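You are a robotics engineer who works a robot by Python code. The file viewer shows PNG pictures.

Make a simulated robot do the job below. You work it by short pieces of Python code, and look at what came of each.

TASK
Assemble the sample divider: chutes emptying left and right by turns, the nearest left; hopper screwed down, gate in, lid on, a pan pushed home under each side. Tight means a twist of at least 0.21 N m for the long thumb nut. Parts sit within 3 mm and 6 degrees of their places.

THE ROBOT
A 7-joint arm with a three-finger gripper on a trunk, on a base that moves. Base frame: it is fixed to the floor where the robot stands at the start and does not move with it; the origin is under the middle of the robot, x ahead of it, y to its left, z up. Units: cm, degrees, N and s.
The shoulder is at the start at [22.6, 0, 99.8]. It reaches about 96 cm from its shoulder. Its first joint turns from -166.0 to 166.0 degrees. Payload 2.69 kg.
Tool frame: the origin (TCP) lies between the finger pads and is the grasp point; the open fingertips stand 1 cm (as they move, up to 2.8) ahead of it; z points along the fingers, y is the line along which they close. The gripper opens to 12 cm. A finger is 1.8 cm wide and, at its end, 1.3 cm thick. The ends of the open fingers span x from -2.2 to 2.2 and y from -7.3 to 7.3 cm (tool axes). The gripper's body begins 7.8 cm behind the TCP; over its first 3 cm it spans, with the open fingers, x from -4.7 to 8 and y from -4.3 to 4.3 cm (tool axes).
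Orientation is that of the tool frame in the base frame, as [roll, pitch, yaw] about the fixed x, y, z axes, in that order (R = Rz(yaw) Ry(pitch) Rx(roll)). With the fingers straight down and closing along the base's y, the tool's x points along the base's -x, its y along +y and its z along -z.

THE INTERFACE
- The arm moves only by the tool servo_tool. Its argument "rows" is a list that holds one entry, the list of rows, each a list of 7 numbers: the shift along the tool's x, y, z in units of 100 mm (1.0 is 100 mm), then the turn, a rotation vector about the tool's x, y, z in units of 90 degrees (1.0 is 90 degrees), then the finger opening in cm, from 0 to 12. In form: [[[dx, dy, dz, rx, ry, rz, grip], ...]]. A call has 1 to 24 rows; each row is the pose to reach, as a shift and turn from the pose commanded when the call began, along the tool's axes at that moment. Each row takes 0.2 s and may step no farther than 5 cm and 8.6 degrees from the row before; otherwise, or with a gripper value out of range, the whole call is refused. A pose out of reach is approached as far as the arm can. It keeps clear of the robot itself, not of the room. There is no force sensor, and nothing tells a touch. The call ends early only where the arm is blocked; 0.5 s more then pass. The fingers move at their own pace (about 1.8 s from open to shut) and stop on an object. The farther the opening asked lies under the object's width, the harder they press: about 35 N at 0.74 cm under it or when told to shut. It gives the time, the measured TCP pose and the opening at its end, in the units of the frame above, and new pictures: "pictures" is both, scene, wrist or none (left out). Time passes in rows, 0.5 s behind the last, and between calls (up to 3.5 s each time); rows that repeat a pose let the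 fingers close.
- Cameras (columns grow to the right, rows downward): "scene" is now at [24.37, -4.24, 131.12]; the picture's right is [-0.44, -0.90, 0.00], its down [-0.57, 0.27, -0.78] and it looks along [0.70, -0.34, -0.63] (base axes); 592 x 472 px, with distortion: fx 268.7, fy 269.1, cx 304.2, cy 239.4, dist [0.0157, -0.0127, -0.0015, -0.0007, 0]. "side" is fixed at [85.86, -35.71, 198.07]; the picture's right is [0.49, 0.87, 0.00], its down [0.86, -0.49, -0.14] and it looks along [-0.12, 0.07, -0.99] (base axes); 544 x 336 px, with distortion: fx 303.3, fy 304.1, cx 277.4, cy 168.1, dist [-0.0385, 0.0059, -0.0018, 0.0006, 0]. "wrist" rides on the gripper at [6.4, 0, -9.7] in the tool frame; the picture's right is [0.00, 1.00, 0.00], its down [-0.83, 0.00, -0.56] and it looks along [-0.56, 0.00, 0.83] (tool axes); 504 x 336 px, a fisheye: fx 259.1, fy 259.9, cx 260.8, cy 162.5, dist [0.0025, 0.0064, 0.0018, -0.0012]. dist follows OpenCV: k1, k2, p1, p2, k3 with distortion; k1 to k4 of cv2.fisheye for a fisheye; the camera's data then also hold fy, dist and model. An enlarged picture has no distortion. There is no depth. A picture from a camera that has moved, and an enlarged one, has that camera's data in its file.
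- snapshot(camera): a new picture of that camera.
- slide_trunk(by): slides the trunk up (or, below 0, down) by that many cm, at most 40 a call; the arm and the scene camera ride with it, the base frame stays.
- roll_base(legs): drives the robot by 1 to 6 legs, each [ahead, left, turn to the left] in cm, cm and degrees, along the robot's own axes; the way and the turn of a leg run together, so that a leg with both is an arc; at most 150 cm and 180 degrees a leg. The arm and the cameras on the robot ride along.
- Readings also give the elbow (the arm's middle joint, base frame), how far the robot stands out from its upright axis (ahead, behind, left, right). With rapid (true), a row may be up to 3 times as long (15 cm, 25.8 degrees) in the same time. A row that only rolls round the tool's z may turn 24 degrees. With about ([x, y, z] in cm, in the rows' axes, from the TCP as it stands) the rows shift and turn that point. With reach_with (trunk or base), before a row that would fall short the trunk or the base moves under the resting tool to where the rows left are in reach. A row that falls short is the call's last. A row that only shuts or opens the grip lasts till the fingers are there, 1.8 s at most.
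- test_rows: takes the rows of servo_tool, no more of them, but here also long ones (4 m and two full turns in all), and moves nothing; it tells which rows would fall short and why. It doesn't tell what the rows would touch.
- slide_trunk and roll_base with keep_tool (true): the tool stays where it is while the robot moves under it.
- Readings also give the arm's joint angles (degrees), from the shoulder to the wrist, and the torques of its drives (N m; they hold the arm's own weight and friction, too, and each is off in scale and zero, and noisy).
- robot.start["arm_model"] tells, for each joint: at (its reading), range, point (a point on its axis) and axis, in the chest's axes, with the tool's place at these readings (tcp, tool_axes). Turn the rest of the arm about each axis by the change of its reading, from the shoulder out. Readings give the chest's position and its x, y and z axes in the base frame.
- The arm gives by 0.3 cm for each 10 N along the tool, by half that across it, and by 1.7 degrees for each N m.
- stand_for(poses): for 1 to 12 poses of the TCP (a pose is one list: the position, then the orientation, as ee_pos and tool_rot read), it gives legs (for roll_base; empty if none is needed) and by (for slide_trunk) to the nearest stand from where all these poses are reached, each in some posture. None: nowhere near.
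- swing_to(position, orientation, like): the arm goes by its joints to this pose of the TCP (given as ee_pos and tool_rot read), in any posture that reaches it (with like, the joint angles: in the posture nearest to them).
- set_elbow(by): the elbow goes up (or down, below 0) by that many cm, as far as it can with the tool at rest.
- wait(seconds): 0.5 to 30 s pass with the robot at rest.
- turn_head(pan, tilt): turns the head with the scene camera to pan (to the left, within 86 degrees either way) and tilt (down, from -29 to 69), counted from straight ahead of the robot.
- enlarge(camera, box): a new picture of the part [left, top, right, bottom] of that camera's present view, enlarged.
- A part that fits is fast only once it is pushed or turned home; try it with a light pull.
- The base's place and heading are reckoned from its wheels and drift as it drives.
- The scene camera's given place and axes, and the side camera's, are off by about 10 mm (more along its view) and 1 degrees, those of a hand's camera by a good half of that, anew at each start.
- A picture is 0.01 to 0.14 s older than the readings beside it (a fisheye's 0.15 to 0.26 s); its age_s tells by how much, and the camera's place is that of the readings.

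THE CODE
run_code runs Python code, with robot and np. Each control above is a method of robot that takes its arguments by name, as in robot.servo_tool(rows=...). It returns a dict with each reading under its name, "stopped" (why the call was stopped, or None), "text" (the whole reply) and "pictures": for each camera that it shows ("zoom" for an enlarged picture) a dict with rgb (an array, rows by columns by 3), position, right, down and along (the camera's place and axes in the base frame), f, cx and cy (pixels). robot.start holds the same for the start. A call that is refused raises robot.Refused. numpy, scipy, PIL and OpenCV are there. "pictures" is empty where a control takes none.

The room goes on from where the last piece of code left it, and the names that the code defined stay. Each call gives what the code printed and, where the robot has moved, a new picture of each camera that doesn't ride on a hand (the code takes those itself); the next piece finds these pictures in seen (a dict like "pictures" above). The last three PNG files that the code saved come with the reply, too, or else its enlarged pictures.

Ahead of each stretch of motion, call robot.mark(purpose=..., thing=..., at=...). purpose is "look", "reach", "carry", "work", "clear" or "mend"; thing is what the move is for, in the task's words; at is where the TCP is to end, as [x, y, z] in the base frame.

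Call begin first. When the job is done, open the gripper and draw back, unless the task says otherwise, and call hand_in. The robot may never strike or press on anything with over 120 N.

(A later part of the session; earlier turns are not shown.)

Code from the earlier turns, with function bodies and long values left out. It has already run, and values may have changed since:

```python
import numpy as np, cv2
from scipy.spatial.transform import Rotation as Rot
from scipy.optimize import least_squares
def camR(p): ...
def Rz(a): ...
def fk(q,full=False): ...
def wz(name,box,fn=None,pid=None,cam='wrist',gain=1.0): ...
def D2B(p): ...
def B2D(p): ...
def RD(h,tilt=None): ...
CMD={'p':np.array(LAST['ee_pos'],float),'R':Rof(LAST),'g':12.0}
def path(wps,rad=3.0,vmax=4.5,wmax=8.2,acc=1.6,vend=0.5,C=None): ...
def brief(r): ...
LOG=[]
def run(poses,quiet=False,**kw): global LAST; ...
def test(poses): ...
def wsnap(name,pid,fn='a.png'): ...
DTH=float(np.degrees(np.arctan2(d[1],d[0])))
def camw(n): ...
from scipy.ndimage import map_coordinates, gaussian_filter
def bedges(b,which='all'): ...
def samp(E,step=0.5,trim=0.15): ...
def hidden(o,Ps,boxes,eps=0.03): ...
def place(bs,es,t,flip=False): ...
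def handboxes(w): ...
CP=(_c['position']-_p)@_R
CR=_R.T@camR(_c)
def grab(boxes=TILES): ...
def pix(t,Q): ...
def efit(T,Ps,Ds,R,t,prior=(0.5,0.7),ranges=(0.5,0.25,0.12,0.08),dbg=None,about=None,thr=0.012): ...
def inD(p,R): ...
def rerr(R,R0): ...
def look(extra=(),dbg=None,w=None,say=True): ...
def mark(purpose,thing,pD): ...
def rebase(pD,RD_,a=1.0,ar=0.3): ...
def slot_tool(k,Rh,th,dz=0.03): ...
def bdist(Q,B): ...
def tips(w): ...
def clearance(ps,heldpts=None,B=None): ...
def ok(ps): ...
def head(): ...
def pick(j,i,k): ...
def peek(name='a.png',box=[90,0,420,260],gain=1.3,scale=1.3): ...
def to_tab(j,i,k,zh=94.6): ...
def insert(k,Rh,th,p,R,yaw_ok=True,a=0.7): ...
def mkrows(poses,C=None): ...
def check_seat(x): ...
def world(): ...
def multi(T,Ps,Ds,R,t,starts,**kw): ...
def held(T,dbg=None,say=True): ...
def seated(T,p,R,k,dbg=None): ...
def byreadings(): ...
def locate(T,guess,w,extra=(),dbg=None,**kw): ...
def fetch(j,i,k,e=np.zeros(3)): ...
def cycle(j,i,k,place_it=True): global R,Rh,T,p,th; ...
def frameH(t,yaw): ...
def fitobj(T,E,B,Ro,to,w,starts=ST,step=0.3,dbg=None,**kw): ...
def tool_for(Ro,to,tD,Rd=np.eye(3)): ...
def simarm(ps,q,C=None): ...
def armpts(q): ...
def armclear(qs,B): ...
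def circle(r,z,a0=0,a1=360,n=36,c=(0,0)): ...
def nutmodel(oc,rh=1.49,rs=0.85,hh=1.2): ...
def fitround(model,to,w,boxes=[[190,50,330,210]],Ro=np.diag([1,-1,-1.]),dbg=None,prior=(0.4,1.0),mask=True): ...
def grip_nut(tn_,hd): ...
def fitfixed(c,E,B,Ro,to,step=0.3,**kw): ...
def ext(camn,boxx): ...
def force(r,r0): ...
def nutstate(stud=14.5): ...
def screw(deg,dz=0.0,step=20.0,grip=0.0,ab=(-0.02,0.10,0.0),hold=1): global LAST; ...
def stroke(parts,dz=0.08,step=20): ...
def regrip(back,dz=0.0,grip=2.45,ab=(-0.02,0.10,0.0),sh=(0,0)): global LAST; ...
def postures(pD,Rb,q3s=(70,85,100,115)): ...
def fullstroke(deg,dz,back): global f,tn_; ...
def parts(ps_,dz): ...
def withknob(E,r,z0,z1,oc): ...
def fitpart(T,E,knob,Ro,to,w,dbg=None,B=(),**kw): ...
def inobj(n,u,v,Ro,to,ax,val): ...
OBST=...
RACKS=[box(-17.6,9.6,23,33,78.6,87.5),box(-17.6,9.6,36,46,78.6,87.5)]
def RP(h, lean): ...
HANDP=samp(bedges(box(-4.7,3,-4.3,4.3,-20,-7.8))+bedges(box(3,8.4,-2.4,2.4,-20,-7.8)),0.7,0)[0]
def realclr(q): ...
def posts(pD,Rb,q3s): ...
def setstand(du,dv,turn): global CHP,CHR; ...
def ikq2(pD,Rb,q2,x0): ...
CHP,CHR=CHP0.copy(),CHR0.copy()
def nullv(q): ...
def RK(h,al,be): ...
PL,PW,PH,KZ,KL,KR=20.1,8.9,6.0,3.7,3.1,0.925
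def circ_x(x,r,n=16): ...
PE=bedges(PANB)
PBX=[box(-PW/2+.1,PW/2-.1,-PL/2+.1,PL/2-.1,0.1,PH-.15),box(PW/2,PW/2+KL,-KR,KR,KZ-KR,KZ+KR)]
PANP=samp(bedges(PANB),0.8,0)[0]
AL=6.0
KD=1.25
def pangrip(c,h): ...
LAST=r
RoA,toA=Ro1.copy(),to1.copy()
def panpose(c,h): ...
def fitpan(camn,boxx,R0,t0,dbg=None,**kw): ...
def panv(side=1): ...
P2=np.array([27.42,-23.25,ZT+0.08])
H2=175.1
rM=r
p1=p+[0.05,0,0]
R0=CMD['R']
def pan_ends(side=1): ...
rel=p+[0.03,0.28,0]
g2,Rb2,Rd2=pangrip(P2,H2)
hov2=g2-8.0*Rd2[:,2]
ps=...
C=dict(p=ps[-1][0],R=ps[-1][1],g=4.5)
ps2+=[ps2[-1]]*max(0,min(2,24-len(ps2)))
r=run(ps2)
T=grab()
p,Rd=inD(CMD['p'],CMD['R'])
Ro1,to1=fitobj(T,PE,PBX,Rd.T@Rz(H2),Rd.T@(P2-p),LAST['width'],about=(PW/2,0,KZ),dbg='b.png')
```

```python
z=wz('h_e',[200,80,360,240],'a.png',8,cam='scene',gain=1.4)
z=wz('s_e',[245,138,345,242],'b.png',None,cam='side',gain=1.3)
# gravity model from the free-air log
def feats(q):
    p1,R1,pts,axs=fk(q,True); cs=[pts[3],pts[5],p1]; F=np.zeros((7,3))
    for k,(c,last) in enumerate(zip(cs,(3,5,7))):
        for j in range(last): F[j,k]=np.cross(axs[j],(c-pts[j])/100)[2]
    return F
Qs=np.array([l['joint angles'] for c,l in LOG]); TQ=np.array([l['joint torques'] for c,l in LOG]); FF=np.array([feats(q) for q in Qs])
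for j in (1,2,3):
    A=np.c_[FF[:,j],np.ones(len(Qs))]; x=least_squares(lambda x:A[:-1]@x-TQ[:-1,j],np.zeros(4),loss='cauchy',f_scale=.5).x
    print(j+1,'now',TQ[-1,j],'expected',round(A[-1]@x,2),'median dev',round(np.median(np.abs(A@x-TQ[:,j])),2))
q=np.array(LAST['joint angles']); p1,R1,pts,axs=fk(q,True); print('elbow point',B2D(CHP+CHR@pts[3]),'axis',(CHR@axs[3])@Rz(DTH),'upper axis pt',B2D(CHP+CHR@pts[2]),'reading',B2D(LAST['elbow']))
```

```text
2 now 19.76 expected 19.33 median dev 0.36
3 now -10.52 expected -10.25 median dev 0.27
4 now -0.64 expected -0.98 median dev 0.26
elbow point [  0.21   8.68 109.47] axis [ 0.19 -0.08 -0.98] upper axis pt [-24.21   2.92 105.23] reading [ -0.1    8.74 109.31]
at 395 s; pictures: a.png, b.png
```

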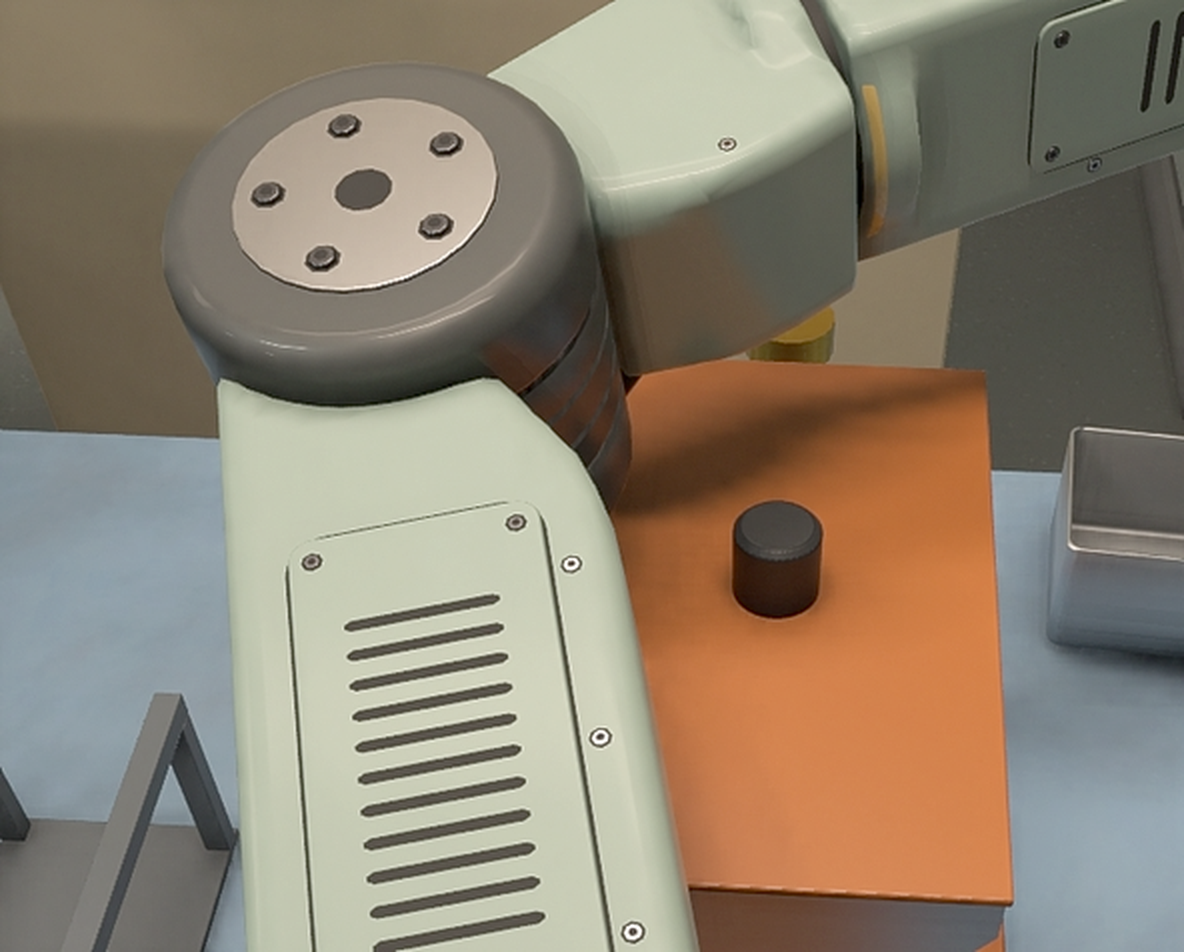

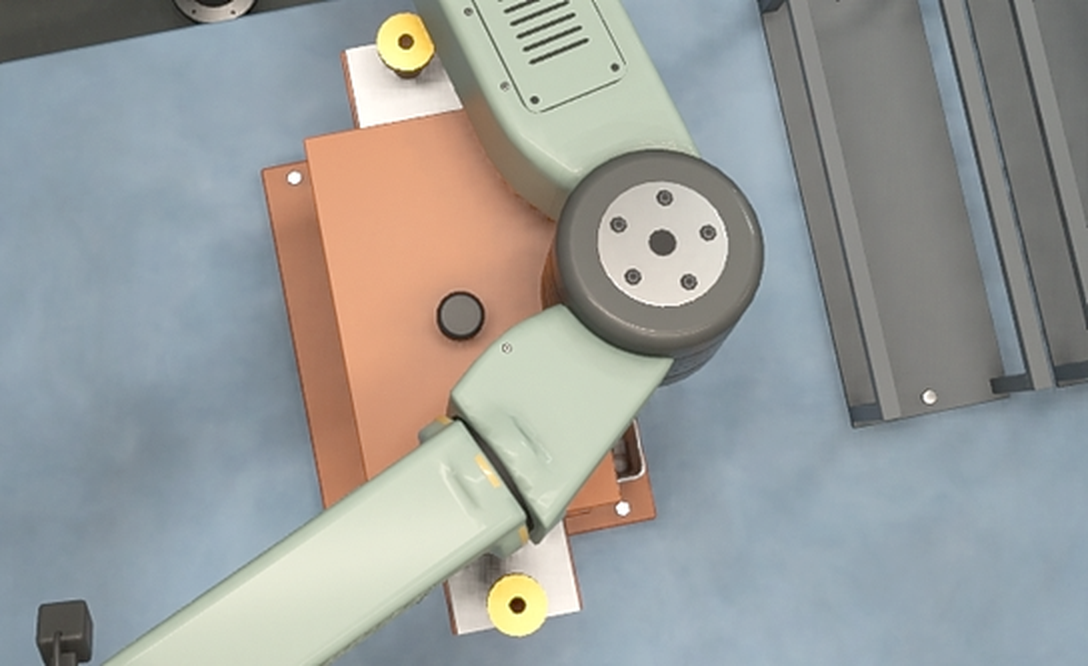

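```python
P2=np.array([27.42,-23.24,78.6]); H2=175.1; SG=2.48
g2,Rb2,Rd2=pangrip(P2,H2); print(g2)
mark('reach','pan',g2)
r=robot.set_elbow(by=12); LAST=r; brief(r); print(realclr(r['joint angles']))
assert r['joint angles'][1]>116
ps=path([(D2B(g2),Rb2,3.2,2.4)],vend=0.4); ps+=[ps[-1]]
r=run(ps); print(realclr(r['joint angles'])); rG=r
w=wsnap('p2g',None,'a.png')
z=wz('wE',[190,80,330,230],'b.png',None,gain=1.6)
```

```text
[ 20.44 -22.74  83.55]
t 395.9 D [ 19.61 -22.75  91.52] err [ 0.07 -0.08 -0.07] rot err [ 0.32  0.27 -0.18] w 4.47 stopped None
   q [-19.0, 120.3, 106.0, 87.2, 63.1, 74.6, 124.3] tq [-0.21, 18.48, -8.66, -4.32, 0.22, 0.0, 0.12] elb [ -3.   6. 121.] trunk [-61.2, 0.1]
{'up': np.float64(6.6), 'el': np.float64(10.3), 'fo': np.float64(12.3), 'E': array([ -3.,   6., 121.]), 'W': array([ 17., -23., 115.])}
t 397.7 D [ 20.31 -22.96  83.41] err [-0.13 -0.21 -0.14] rot err [ 0.39 -0.13 -0.36] w 3.21 stopped None
   q [-19.0, 108.2, 104.6, 88.4, 76.5, 74.0, 119.6] tq [-0.24, 20.04, -9.24, -3.43, 0.2, -0.08, 0.08] elb [ -1.   7. 114.] trunk [-61.2, 0.1]
{'up': np.float64(3.6), 'el': np.float64(4.0), 'fo': np.float64(4.6), 'E': array([ -1.,   7., 114.]), 'W': array([ 18., -23., 107.])}
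at 398 s; pictures: scene, side, a.png, b.png
```

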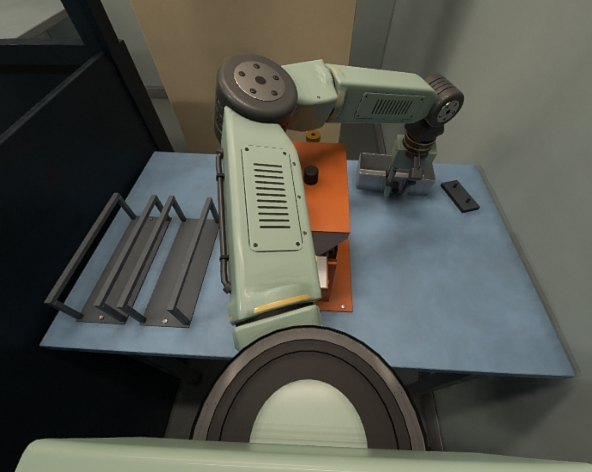

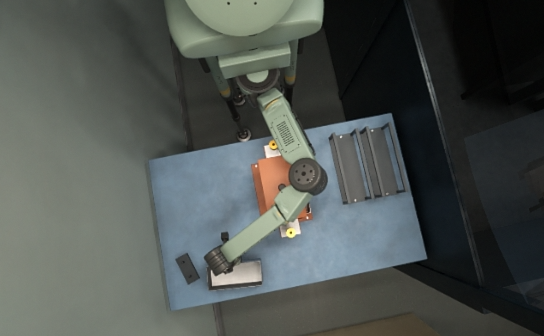

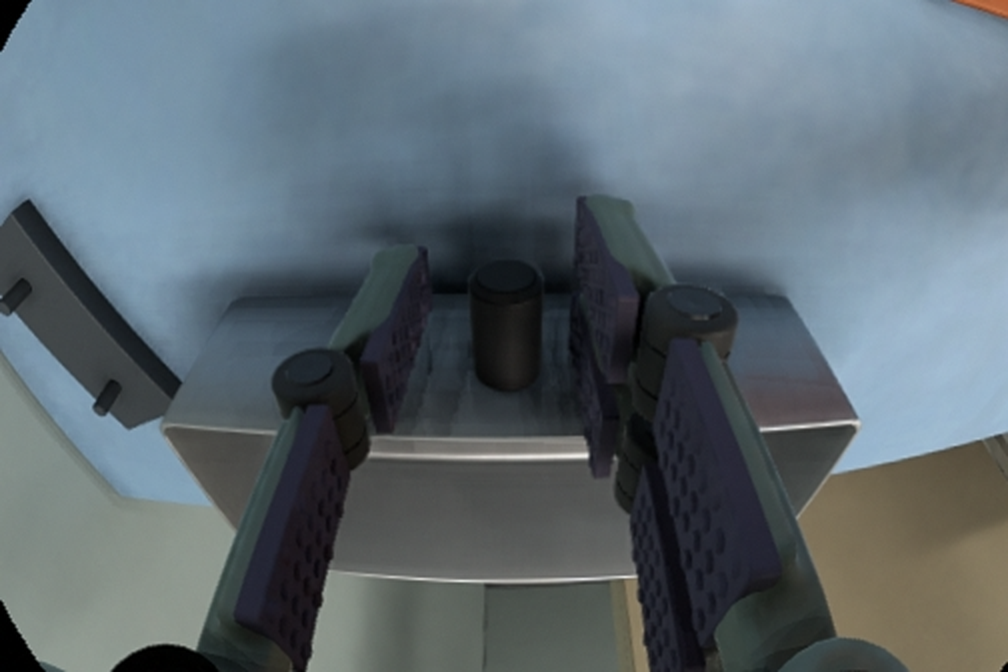

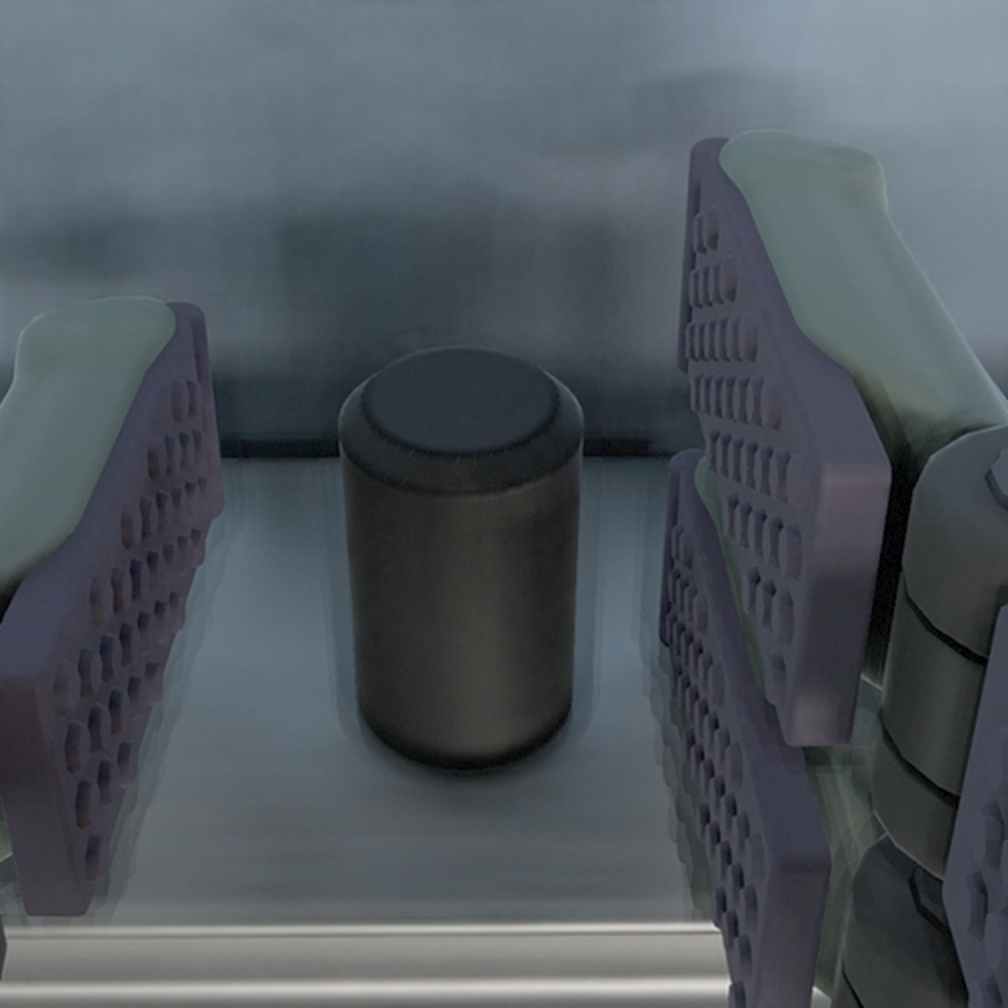

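```python
p,Rd=inD(CMD['p'],CMD['R']); gg=p+[-0.08,0.08,0]
mark('reach','pan',gg)
r=run([(D2B(gg),CMD['R'],2.6),(D2B(gg),CMD['R'],0.0)]); rA=r
assert 1.5<r['width']<2.0
w=wsnap('p2c',None,'b.png')
T=grab(); p,Rd=inD(CMD['p'],CMD['R'])
RoB,toB=fitobj(T,PE,PBX,RoA,toA,LAST['width'],about=(PW/2+2,0,KZ))
RoH=Rd.T@Rz(H2); toH=Rd.T@Rz(H2)@np.array([-(PW/2+2.55),0,-KZ])+[0.06,0.1,KD]; print(toH)
HELD=PANP@RoH.T+toH
pre2,Rpre2=panpose([0,-10.4,79.65],270); hi=pre2+[0,-0.6,6.2]; print(pre2)
ps=path([(D2B(p+[-0.5,0,8.5]),RP(183,AL),0.0),(D2B([7,-23.8,92.3]),RP(238,AL),0.0),(D2B(hi),Rpre2,0.0)],rad=[4,5],vmax=4.2,wmax=7.5,acc=1.1,vend=0.4); ps+=[ps[-1]]
print(len(ps),clearance(ps,HELD,OBST),clearance(ps,HANDP,OBST),[round(float((HELD@inD(a,b)[1].T+B2D(a))[:,2].min()),1) for a,b,_ in ps]); test(ps)
```

```text
t 398.6 D [ 20.24 -22.72  83.39] err [-0.12 -0.05 -0.16] rot err [ 0.28 -0.23 -0.17] w 1.78 stopped None
   q [-19.2, 108.2, 104.6, 88.5, 76.5, 73.9, 119.6] tq [-0.78, 19.6, -9.39, -2.74, 0.18, -0.06, 0.07] elb [ -1.   8. 114.] trunk [-61.2, 0.1]
fit: shift [-0.07  0.02  0.04] turn [ 0.6  -0.28  0.2 ] (112, 96, 0.009)
[-6.51  0.1   5.66]
[  0.1  -17.47  84.6 ]
18 [9.0, 9.0, 9.0, 9.0, 8.9, 7.7, 5.8, 4.8, 3.3, 3.0, 2.8, 2.5, 2.1, 1.8, 1.6, 1.6, 1.5, 1.5] [9.0, 9.0, 9.0, 9.0, 9.0, 9.0, 9.0, 9.0, 9.0, 9.0, 9.0, 9.0, 9.0, 9.0, 8.7, 8.3, 8.2, 8.2] [79.5, 81.4, 84.3, 86.5, 87.1, 87.2, 87.2, 87.3, 87.3, 87.2, 87.1, 86.9, 86.6, 86.3, 86.1, 85.9, 85.9, 85.9]
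every row is in reach
at 399 s; pictures: scene, side, b.png
```

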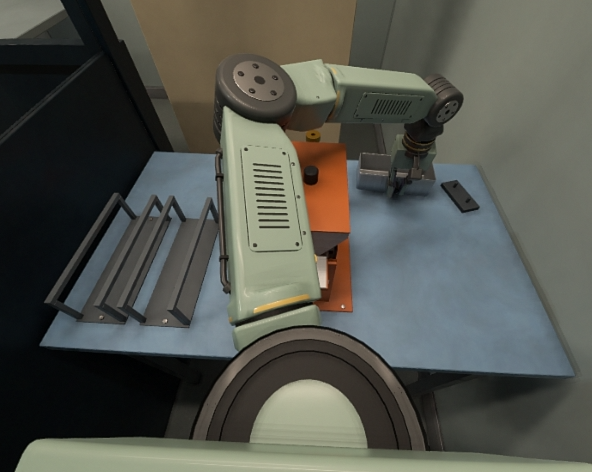

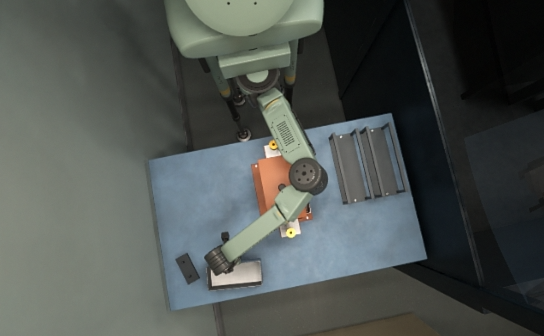

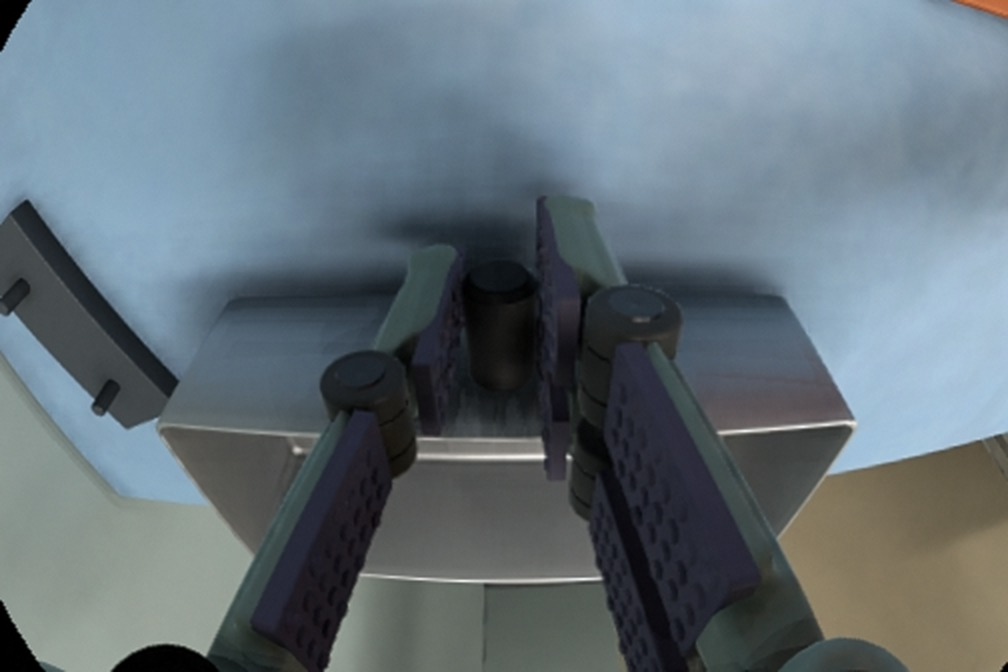

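```python
mark('carry','pan',pre2); r=run(ps); print(realclr(r['joint angles']))
w=wsnap('p2k',None,'a.png')
T=grab(); p,Rd=inD(CMD['p'],CMD['R'])
Ro2,to2=fitobj(T,PE,PBX,RoB,toB,LAST['width'],about=(PW/2+2,0,KZ),prior=(0.4,4))
print('by hand',p+Rd@to2,rerr(Rd@Ro2,Rz(270))); byreadings()
```

```text
t 402.4 D [  0.06 -18.06  90.9 ] err [-0.04  0.01  0.1 ] rot err [ 0.3  -0.   -0.31] w 1.81 stopped None
   q [-33.4, 107.9, 82.2, 122.3, 71.0, 93.1, 1.4] tq [0.06, 14.91, -9.48, -3.21, -0.11, 0.41, 0.05] elb [ -4.  16. 115.] trunk [-61.2, 0.1]
{'up': np.float64(5.9), 'el': np.float64(8.5), 'fo': np.float64(6.9), 'E': array([ -4.,  15., 115.]), 'W': array([  0., -21., 114.])}
fit: shift [0.07 0.02 0.66] turn [-1.23  0.29  0.97] (27, 95, 0.009)
by hand [ -0.16 -10.92  86.3 ] [0.41 0.36 0.17]
by readings - aim [-0.14  0.2   0.14]
at 402 s; pictures: scene, side, a.png
```

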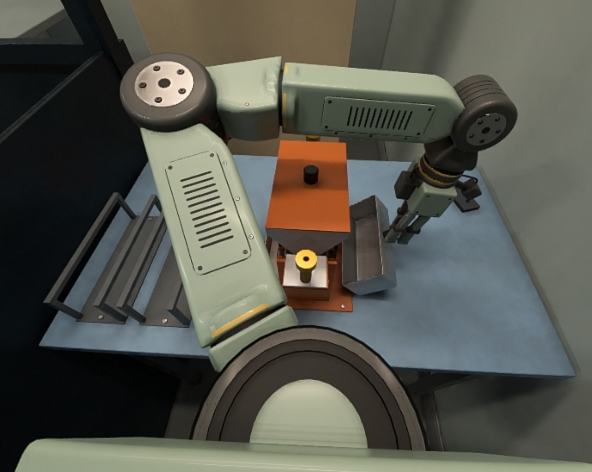

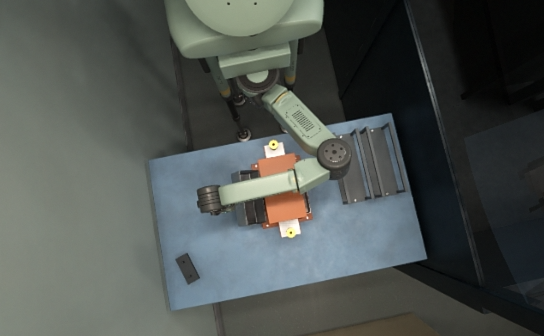

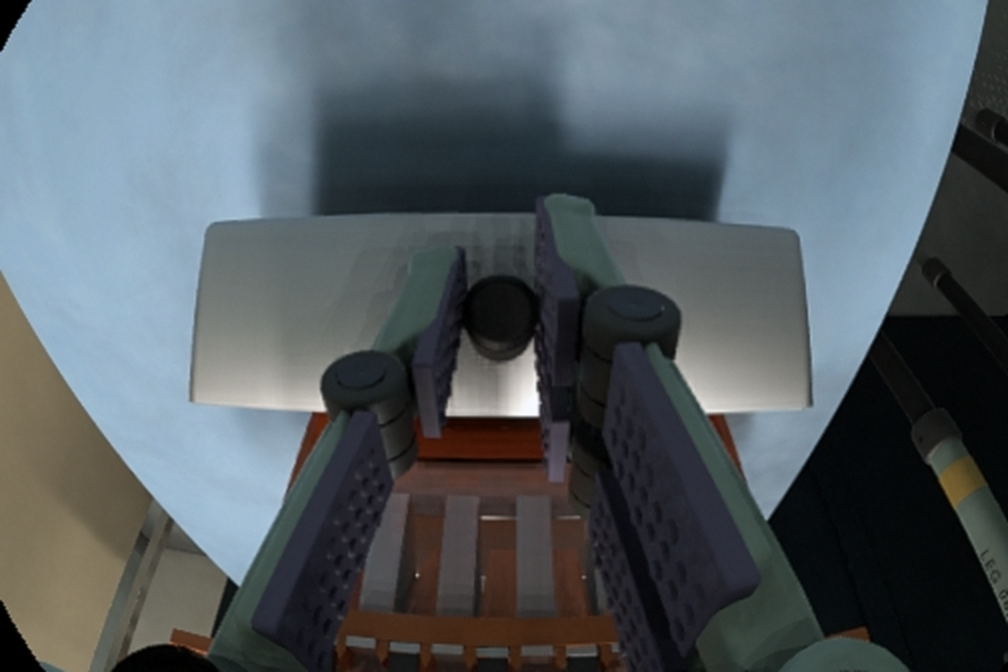

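```python
z=wz('h_k',[320,160,450,310],'a.png',8,cam='scene',gain=1.5)
z=wz('wF',[190,80,330,230],'b.png',None,gain=1.6)
K0=np.array([PW/2+2.4,0,KZ]); best=[]
for ang in (35,42,49,56):
    Rg=RoB@Rot.from_euler('y',-ang,degrees=True).as_matrix(); tg=RoB@K0+toB-Rg@K0
    Ps,Ds=samp(PE,0.3); oc=(CP-tg)@Rg; k=~hidden(CP,Ps@Rg.T+tg,handboxes(LAST['width']),0)&~hidden(oc,Ps,PBX)
    Rn,tn,x,info=efit(T,Ps[k],Ds[k],CR.T@Rg,CR.T@(tg-CP),about=K0,prior=(0.8,10),ranges=(1.0,0.5,0.25,0.12,0.08),thr=0.006)
    Rf,tf=CR@Rn,CR@tn+CP; best.append((info[0],Rf,tf)); print(ang,info,np.round(x,2),'pan',p+Rd@tf,rerr(Rd@Rf,Rz(270)))
_,Ro6,to6=max(best,key=lambda b:b[0])
Ro6,to6=fitobj(T,PE,PBX,Ro6,to6,LAST['width'],about=K0,dbg='c.png',prior=(0.4,4))
RS,tS=Rd@Ro6,p+Rd@to6; print(tS,rerr(RS,Rz(270)))
for nm,a in (('inner bottom',(-4.45,0,0)),('inner top',(-4.45,0,6)),('outer bottom',(4.45,0,0)),('outer top',(4.45,0,6)),('knob base',(4.45,0,3.7)),('knob end',(7.55,0,3.7))): print(nm,RS@a+tS,'tool',Ro6@a+to6)
```

```text
35 (149, 125, 0.008) [ 0.06  0.08  0.4   0.15 -5.08 -1.18] pan [  0.24 -14.67  82.43] [-39.95  -1.06  -2.18]
42 (149, 126, 0.008) [ 0.11  0.08  0.39  0.08  1.93 -1.18] pan [  0.24 -14.67  82.43] [-39.93  -1.05  -2.17]
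49 (137, 127, 0.005) [ 0.15  0.13  0.47 -0.11  7.41 -0.9 ] pan [  0.25 -14.79  82.42] [-41.46  -0.82  -1.97]
56 (53, 127, 0.011) [ 0.18 -1.02 -0.69  4.46  6.94 -9.26] pan [  0.37 -16.71  81.59] [-48.8  -9.   -7.4]
fit: shift [0. 0. 0.] turn [-0.02  0.02  0.03] (149, 125, 0.008)
[  0.24 -14.67  82.43] [-39.93  -1.03  -2.16]
inner bottom [  0.42 -11.26  79.57] tool [-5.6  -0.32 11.88]
inner top [ 0.4  -7.41 84.18] tool [-9.91 -0.3   7.7 ]
outer bottom [  0.06 -18.08  85.29] tool [0.58 0.04 5.48]
outer top [  0.04 -14.23  89.89] tool [-3.73  0.06  1.3 ]
knob base [  0.05 -15.7   88.13] tool [-2.08  0.05  2.91]
knob end [ -0.08 -18.08  90.12] tool [0.08 0.18 0.68]
at 402 s; pictures: a.png, b.png, c.png
```

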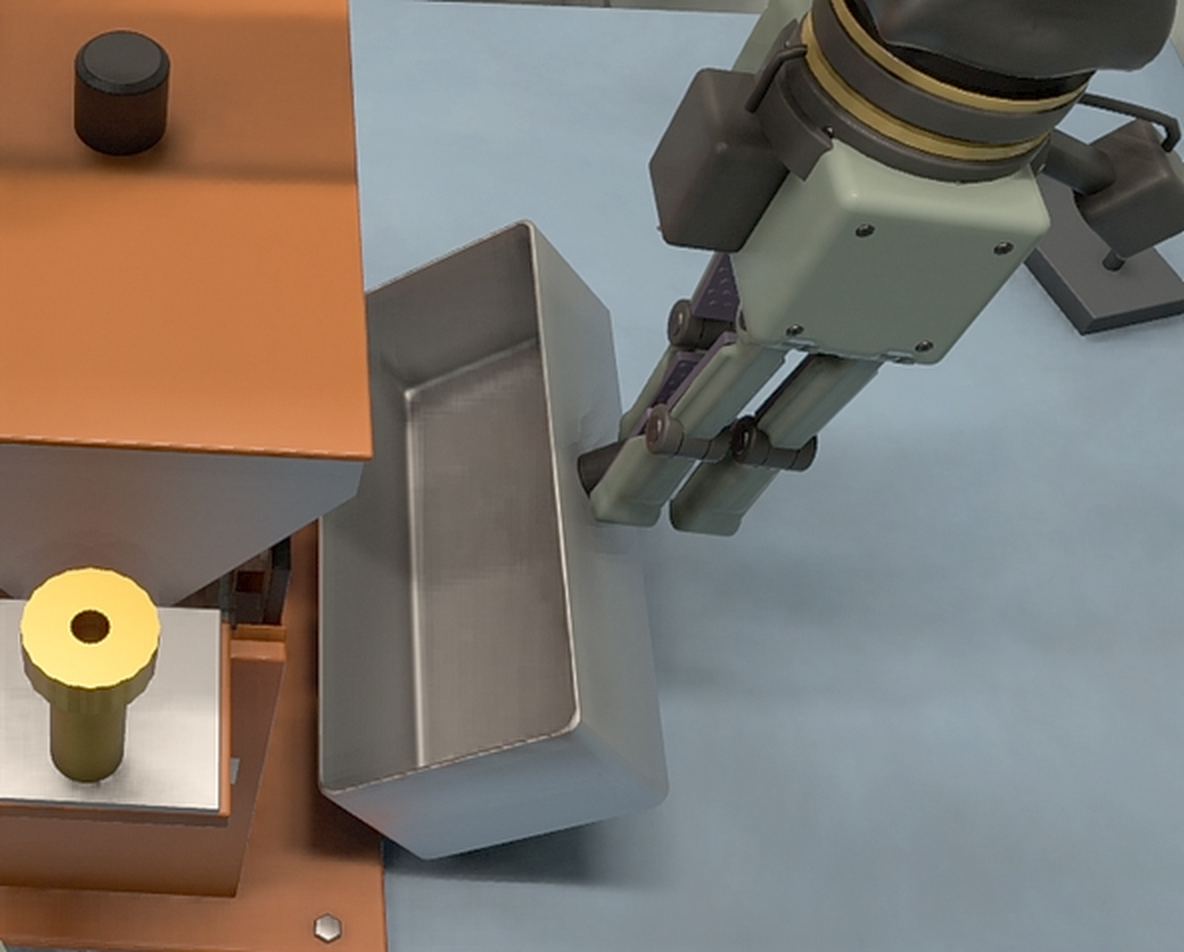

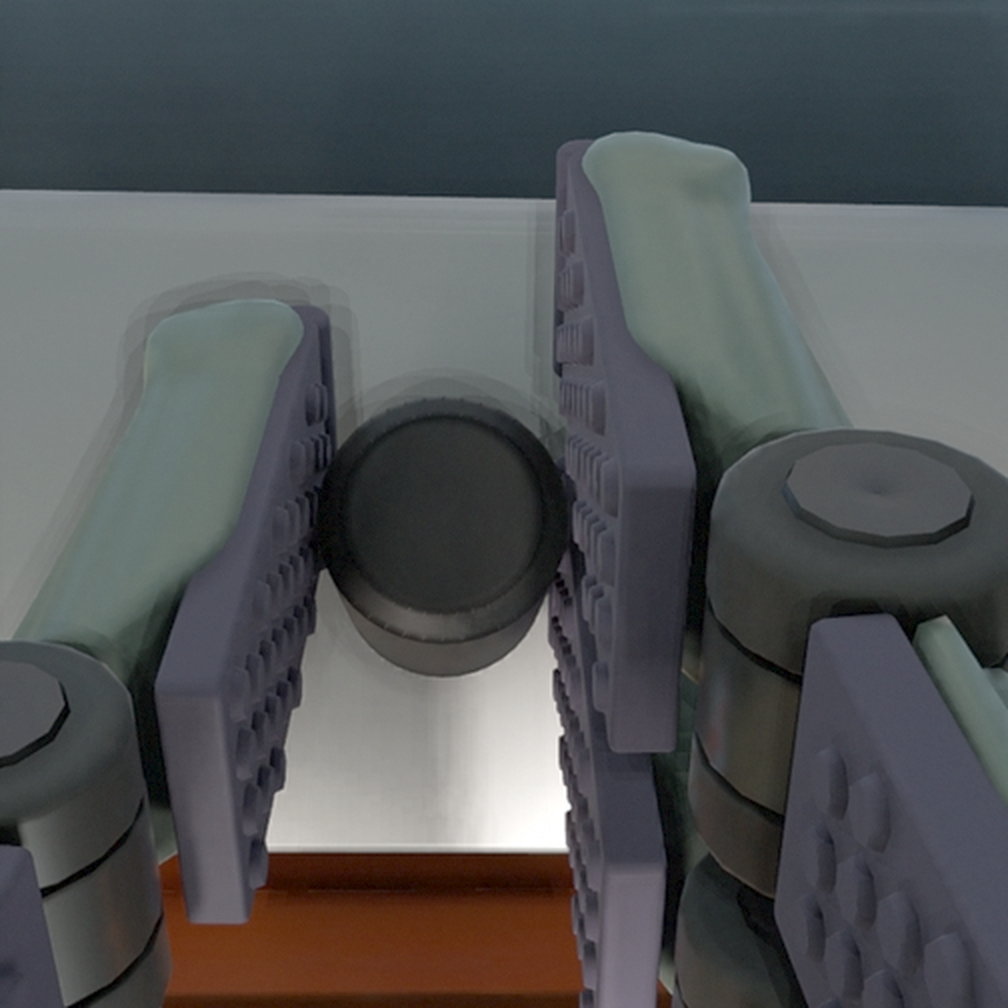

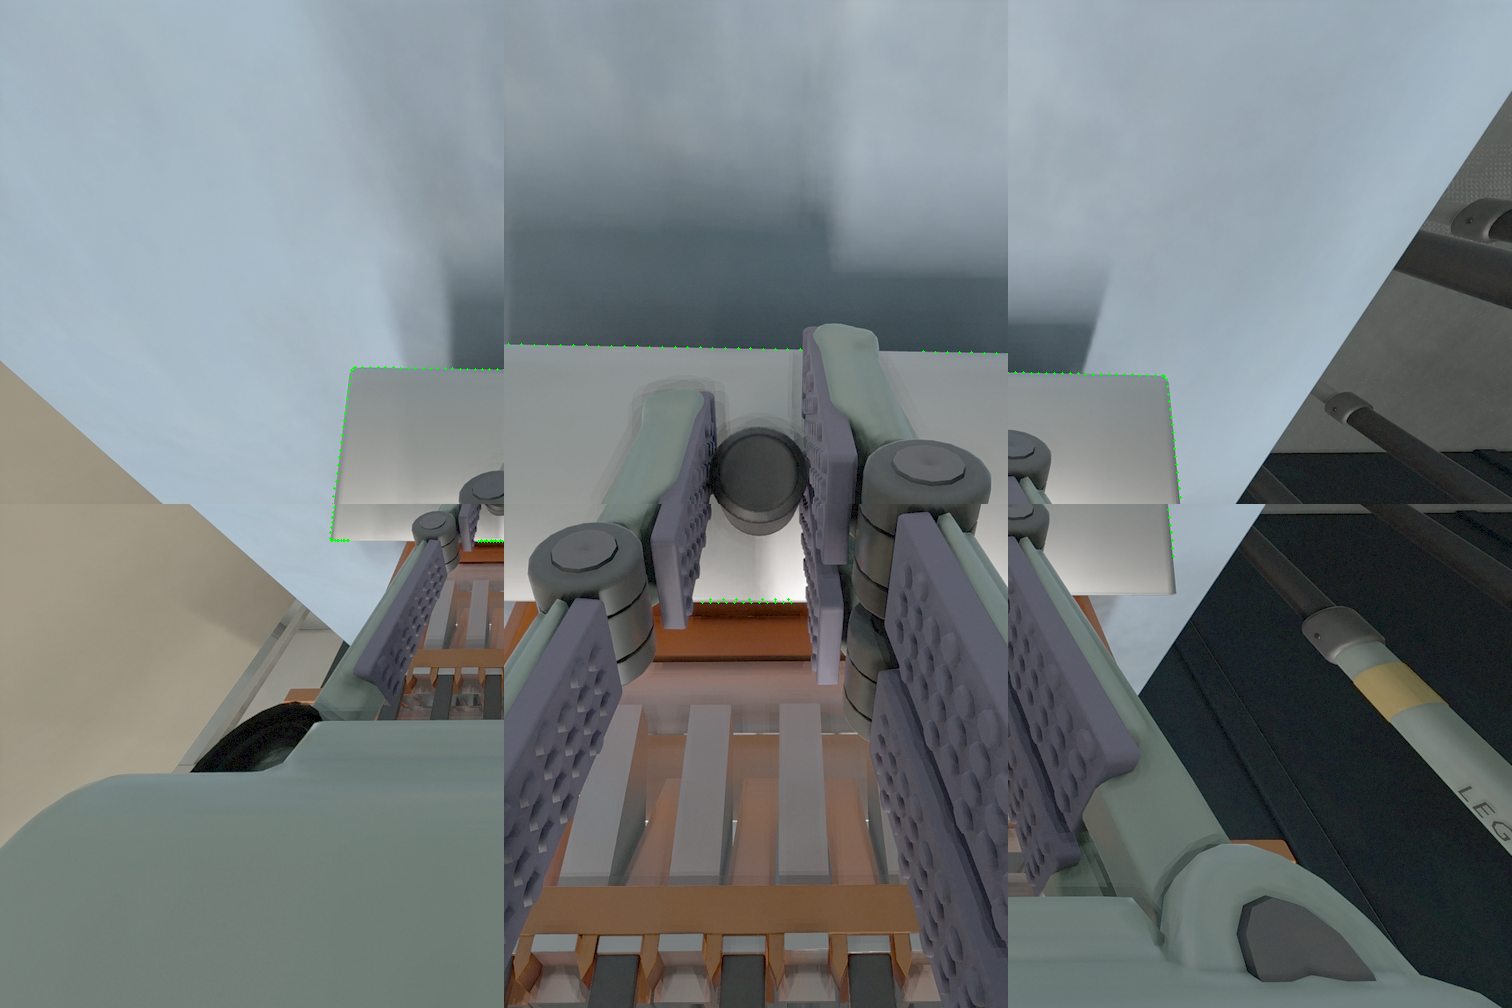

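```python
mark('mend','pan',[0,-19.1,84.1])
r=robot.set_elbow(by=8); LAST=r; brief(r); print(realclr(r['joint angles']))
def hang():
    global Ro6,to6,RS,tS
    T=grab(); p,Rd=inD(CMD['p'],CMD['R'])
    Ro6,to6=fitobj(T,PE,PBX,Ro6,to6,LAST['width'],about=K0,prior=(0.4,6),ranges=(0.8,0.4,0.2,0.12,0.08))
    RS,tS=Rd@Ro6,p+Rd@to6; print('tilt',round(np.degrees(np.arcsin(RS[2,0])),1),'long axis',np.round(RS[:,1],3))
    for nm,a in (('inner bottom',(-4.45,0,0)),('inner top',(-4.45,0,6)),('outer bottom',(4.45,0,0)),('knob end',(7.55,0,3.7))): print('  ',nm,RS@a+tS,'tool',Ro6@a+to6)
hang(); byreadings()
Rh,th=fitpan('scene',[320,160,450,310],RS,tS,prior=(0.3,1.0)); print('scene: inner bottom',Rh@(-4.45,0,0)+th,'inner top',Rh@(-4.45,0,6)+th)
```

```text
t 403.4 D [  0.06 -18.08  90.92] err [-0.04 -0.01  0.12] rot err [ 0.3  -0.   -0.41] w 1.81 stopped None
   q [-34.5, 123.6, 90.5, 122.2, 61.8, 78.6, 7.9] tq [-0.75, 12.8, -8.35, -4.35, -0.06, 0.26, 0.08] elb [ -8.  13. 123.] trunk [-61.2, 0.1]
{'up': np.float64(8.8), 'el': np.float64(15.2), 'fo': np.float64(11.3), 'E': array([ -8.,  13., 123.]), 'W': array([  0., -21., 114.])}
fit: shift [-0.    0.03 -0.01] turn [-0.11  0.02  0.16] (150, 125, 0.006)
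tilt 39.9 long axis [ 1.   -0.03  0.03]
   inner bottom [  0.41 -11.27  79.56] tool [-5.59 -0.31 11.89]
   inner top [ 0.4  -7.42 84.17] tool [-9.9  -0.3   7.71]
   outer bottom [  0.07 -18.08  85.27] tool [0.59 0.03 5.5 ]
   knob end [ -0.05 -18.09  90.1 ] tool [0.09 0.15 0.69]
by readings - aim [-0.14  0.18  0.17]
scene [  0.46 -14.89  82.36] [-1.85  0.86 -0.24] (266, 303, 0.011)
scene: inner bottom [  0.6  -11.58  79.39] inner top [ 0.67 -7.58 83.87]
at 403 s; pictures: scene, side, 965_zoom.png, 966_zoom.png, 968_zoom.png
```

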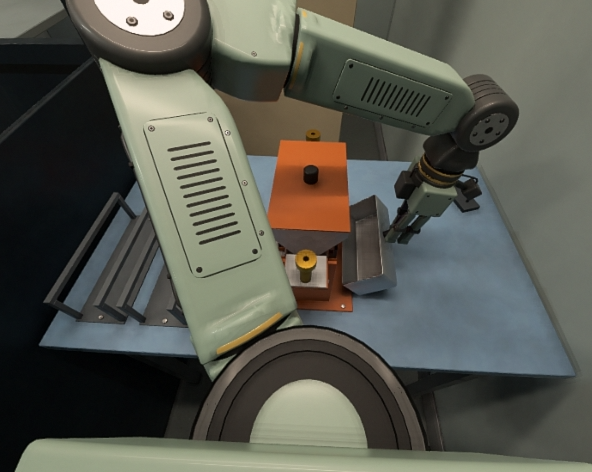

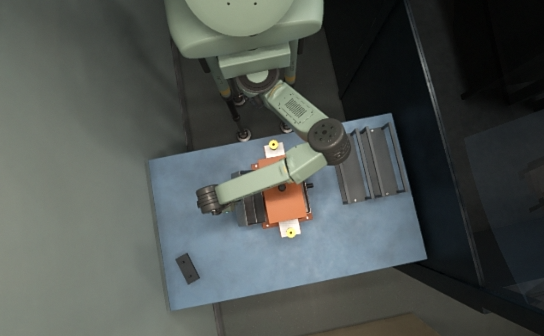

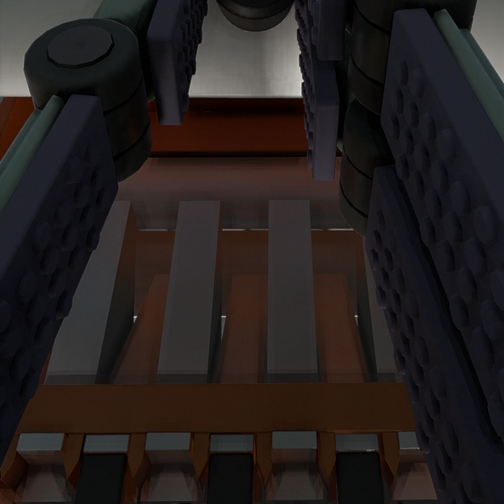

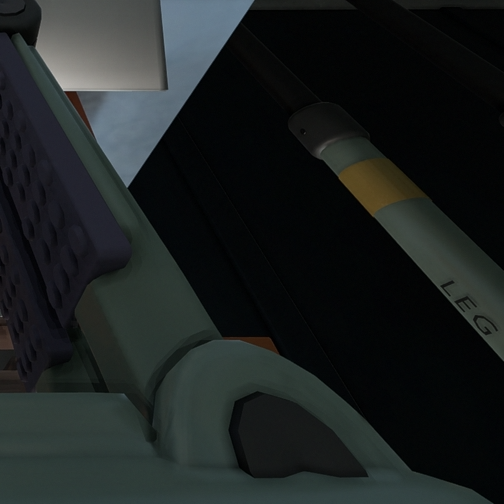

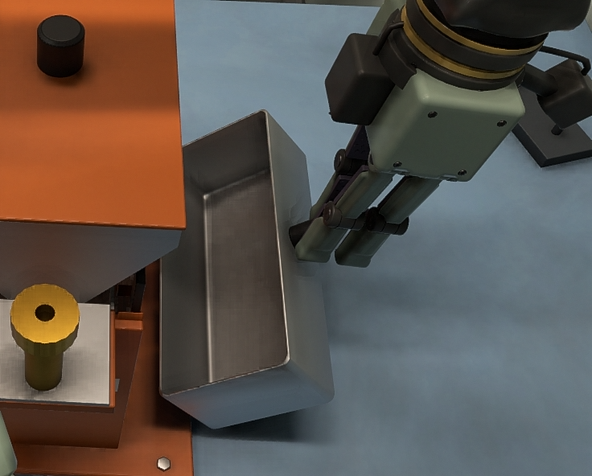

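```python
p,Rd=inD(CMD['p'],CMD['R']); Rn=Rz(DTH)@Rz(1.0)@Rd; rB=LAST
td=p+[-0.15,2.2,-0.55]
lev=td+[0.05,-2.8,-6.3]
mark('mend','pan',lev)
ps=path([(D2B(p+[-0.1,1.0,0.35]),Rn,0.0,0.9),(D2B(p+[-0.15,2.25,0.3]),Rn,0.0,0.9),(D2B(td),Rn,0.0,0.45),(D2B(td+[0,-1.5,-1.23]),Rn,0.0,0.8),(D2B(td+[0,-2.8,-2.72]),Rn,0.0,0.9),(D2B(lev),Rn,0.0,0.9)],rad=[0.5,0.3,0.15,0.6,0.8],vend=0.25,acc=0.4); ps+=[ps[-1]]
print(len(ps)); ok(ps); r=run(ps); print(realclr(r['joint angles']),force(r,rB))
w=wsnap('p2l',None,'a.png')
z=wz('h_k',[310,170,440,320],'b.png',8,cam='scene',gain=1.5)
Ro6,to6=RoB.copy(),toB+[-0.2,0,0]; hang(); byreadings()
```

```text
16
t 406.6 D [ -0.08 -18.8   83.98] err [-0.08 -0.13  0.03] rot err [ 0.6   0.01 -0.41] w 1.81 stopped None
   q [-30.8, 105.7, 92.0, 123.9, 77.8, 86.3, -1.6] tq [-1.01, 12.96, -8.4, -1.99, -0.23, 0.27, 0.13] elb [ -3.  14. 113.] trunk [-61.2, 0.1]
{'up': np.float64(5.1), 'el': np.float64(6.6), 'fo': np.float64(2.6), 'E': array([ -3.,  14., 113.]), 'W': array([  0., -21., 108.])} (array([ 5.21, -2.88,  0.31]), 0.05)
fit: shift [0.15 0.06 0.12] turn [-0.37 -1.13 -1.24] (114, 91, 0.008)
tilt 1.0 long axis [ 1.   -0.02  0.01]
   inner bottom [ 0.07 -7.05 78.7 ] tool [-11.01  -0.27   6.44]
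   inner top [ 0.02 -6.94 84.7 ] tool [-11.74  -0.22   0.48]
   outer bottom [ -0.1  -15.94  78.85] tool [-2.18  0.05  5.36]
   knob end [ -0.19 -18.97  82.61] tool [0.44 0.19 1.3 ]
by readings - aim [-0.12  0.11  0.09]
at 407 s; pictures: scene, side, a.png, b.png
```

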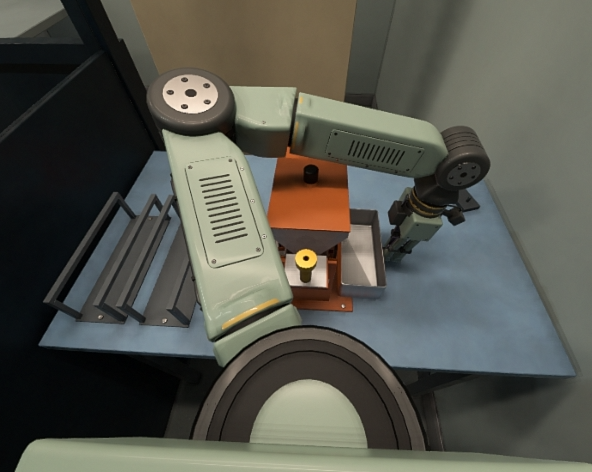

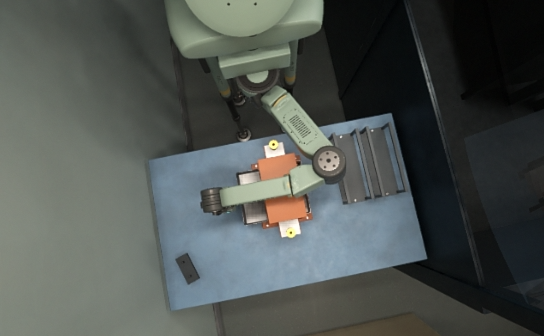

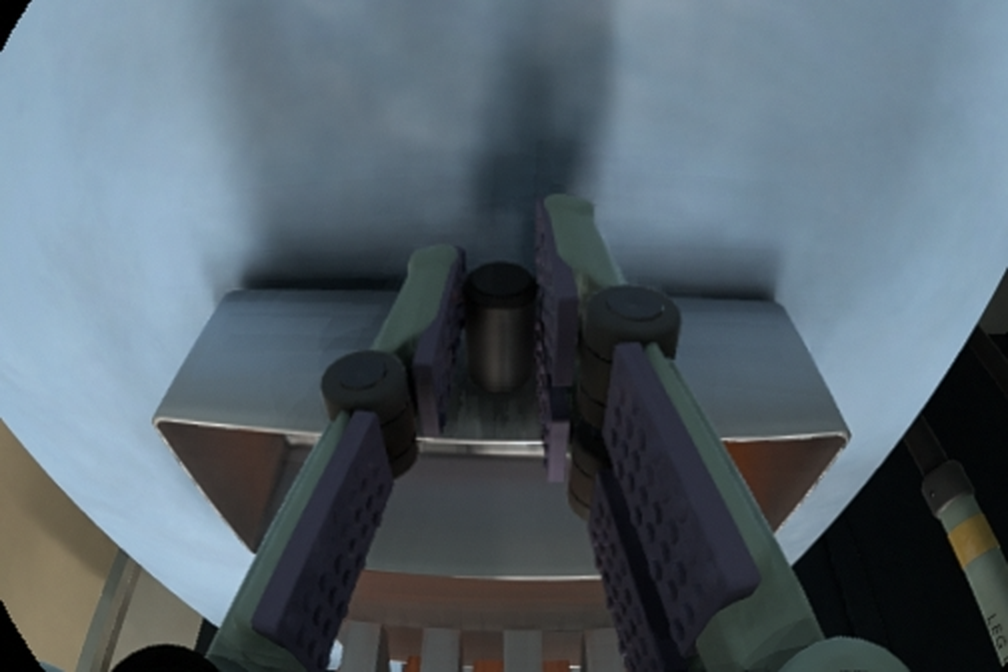

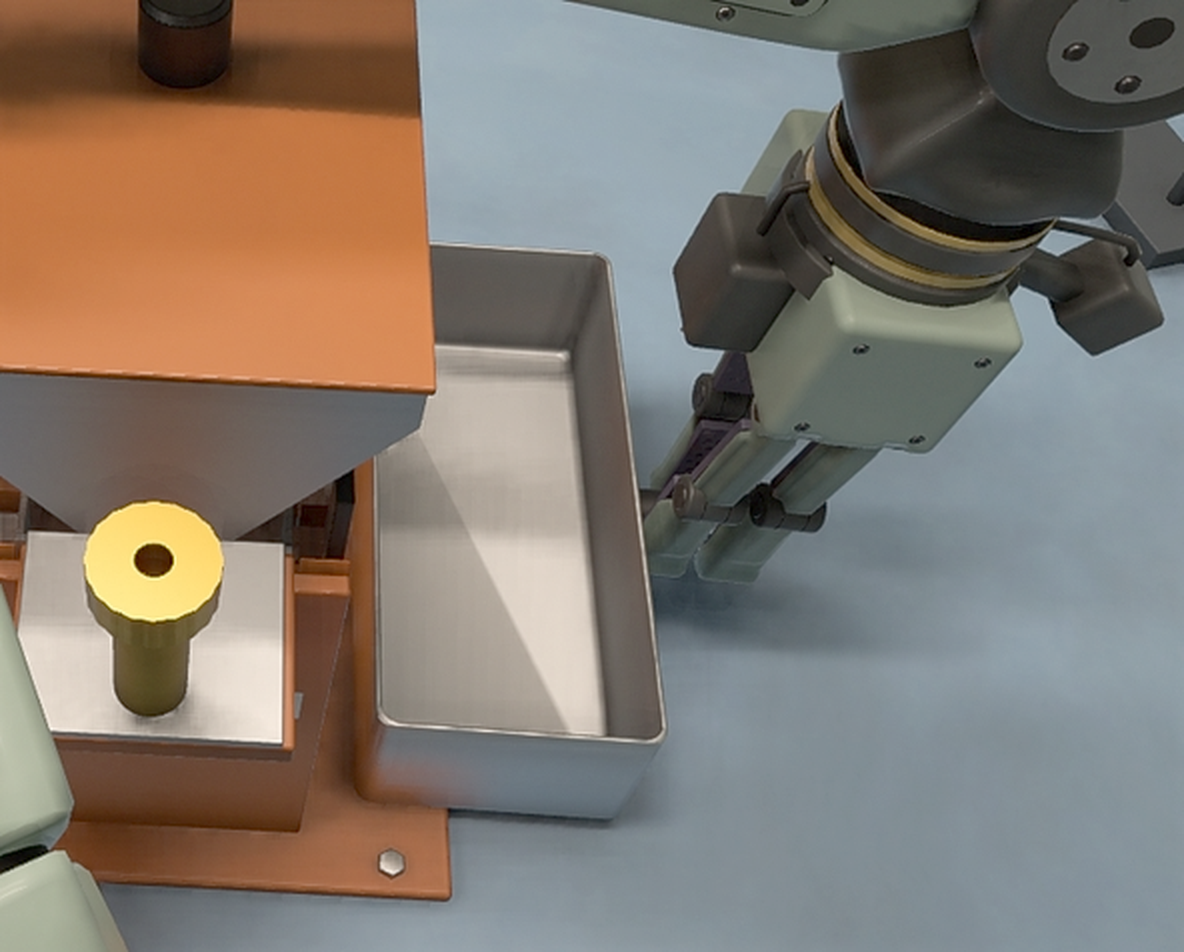

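```python
z=wz('s_r',[225,150,300,245],'a.png',None,cam='side',gain=1.3)
g0=np.array([0,-11.5,79.05])
Rs,ts=fitpan('side',[225,150,300,245],Rz(269.3),g0,prior=(0.3,1.0),dbg='b.png')
Rh,th=fitpan('scene',[310,170,440,320],Rz(269.3),g0,prior=(0.3,1.0))
def rim(camn,boxx,along,vals,s,z=85.05):
    c=ext(camn,boxx); o=B2D(c['position']); Rc=Rz(-DTH)@camR(c); g=gaussian_filter(np.sqrt(c['rgb'].astype(np.float32)/255).min(2),1); out=[]
    for v in vals:
        t=v+np.linspace(-.3,.3,5); P=np.stack(np.broadcast_arrays(*( (s[:,None],t[None],z) if along=='u' else (t[None],s[:,None],z))),-1)
        a=pix(c,(P.reshape(-1,3)-o)@Rc); j=map_coordinates(g,[a[:,1],a[:,0]],order=1).reshape(P.shape[:2]).mean(1); j=j-gaussian_filter(j,25); out.append(round(float(s[np.argmax(j)]),2))
    return out
B_=[225,150,300,245]
print('near',rim('side',B_,'u',(-8.5,-11,-14.5),np.arange(-11,-9.2,.01)),'far',rim('side',B_,'u',(-8.5,-11,-14.5),np.arange(9.2,11,.01)),'outer',rim('side',B_,'v',(-8.5,8.5),np.arange(-17,-15,.01)),'inner',rim('side',B_,'v',(-8.5,8.5),np.arange(-7.9,-6.6,.01)))
```

```text
side [  0.14 -11.53  77.73] [ 0.28 -1.48  0.05] (177, 301, 0.014)
scene [  0.46 -11.61  78.56] [-0.23 -0.56  0.11] (234, 259, 0.017)
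near [-9.92, -9.96, -10.01] far [10.16, 10.12, 9.32] outer [-15.86, -15.01] inner [-6.6, -6.6]
at 407 s; pictures: a.png, b.png
```

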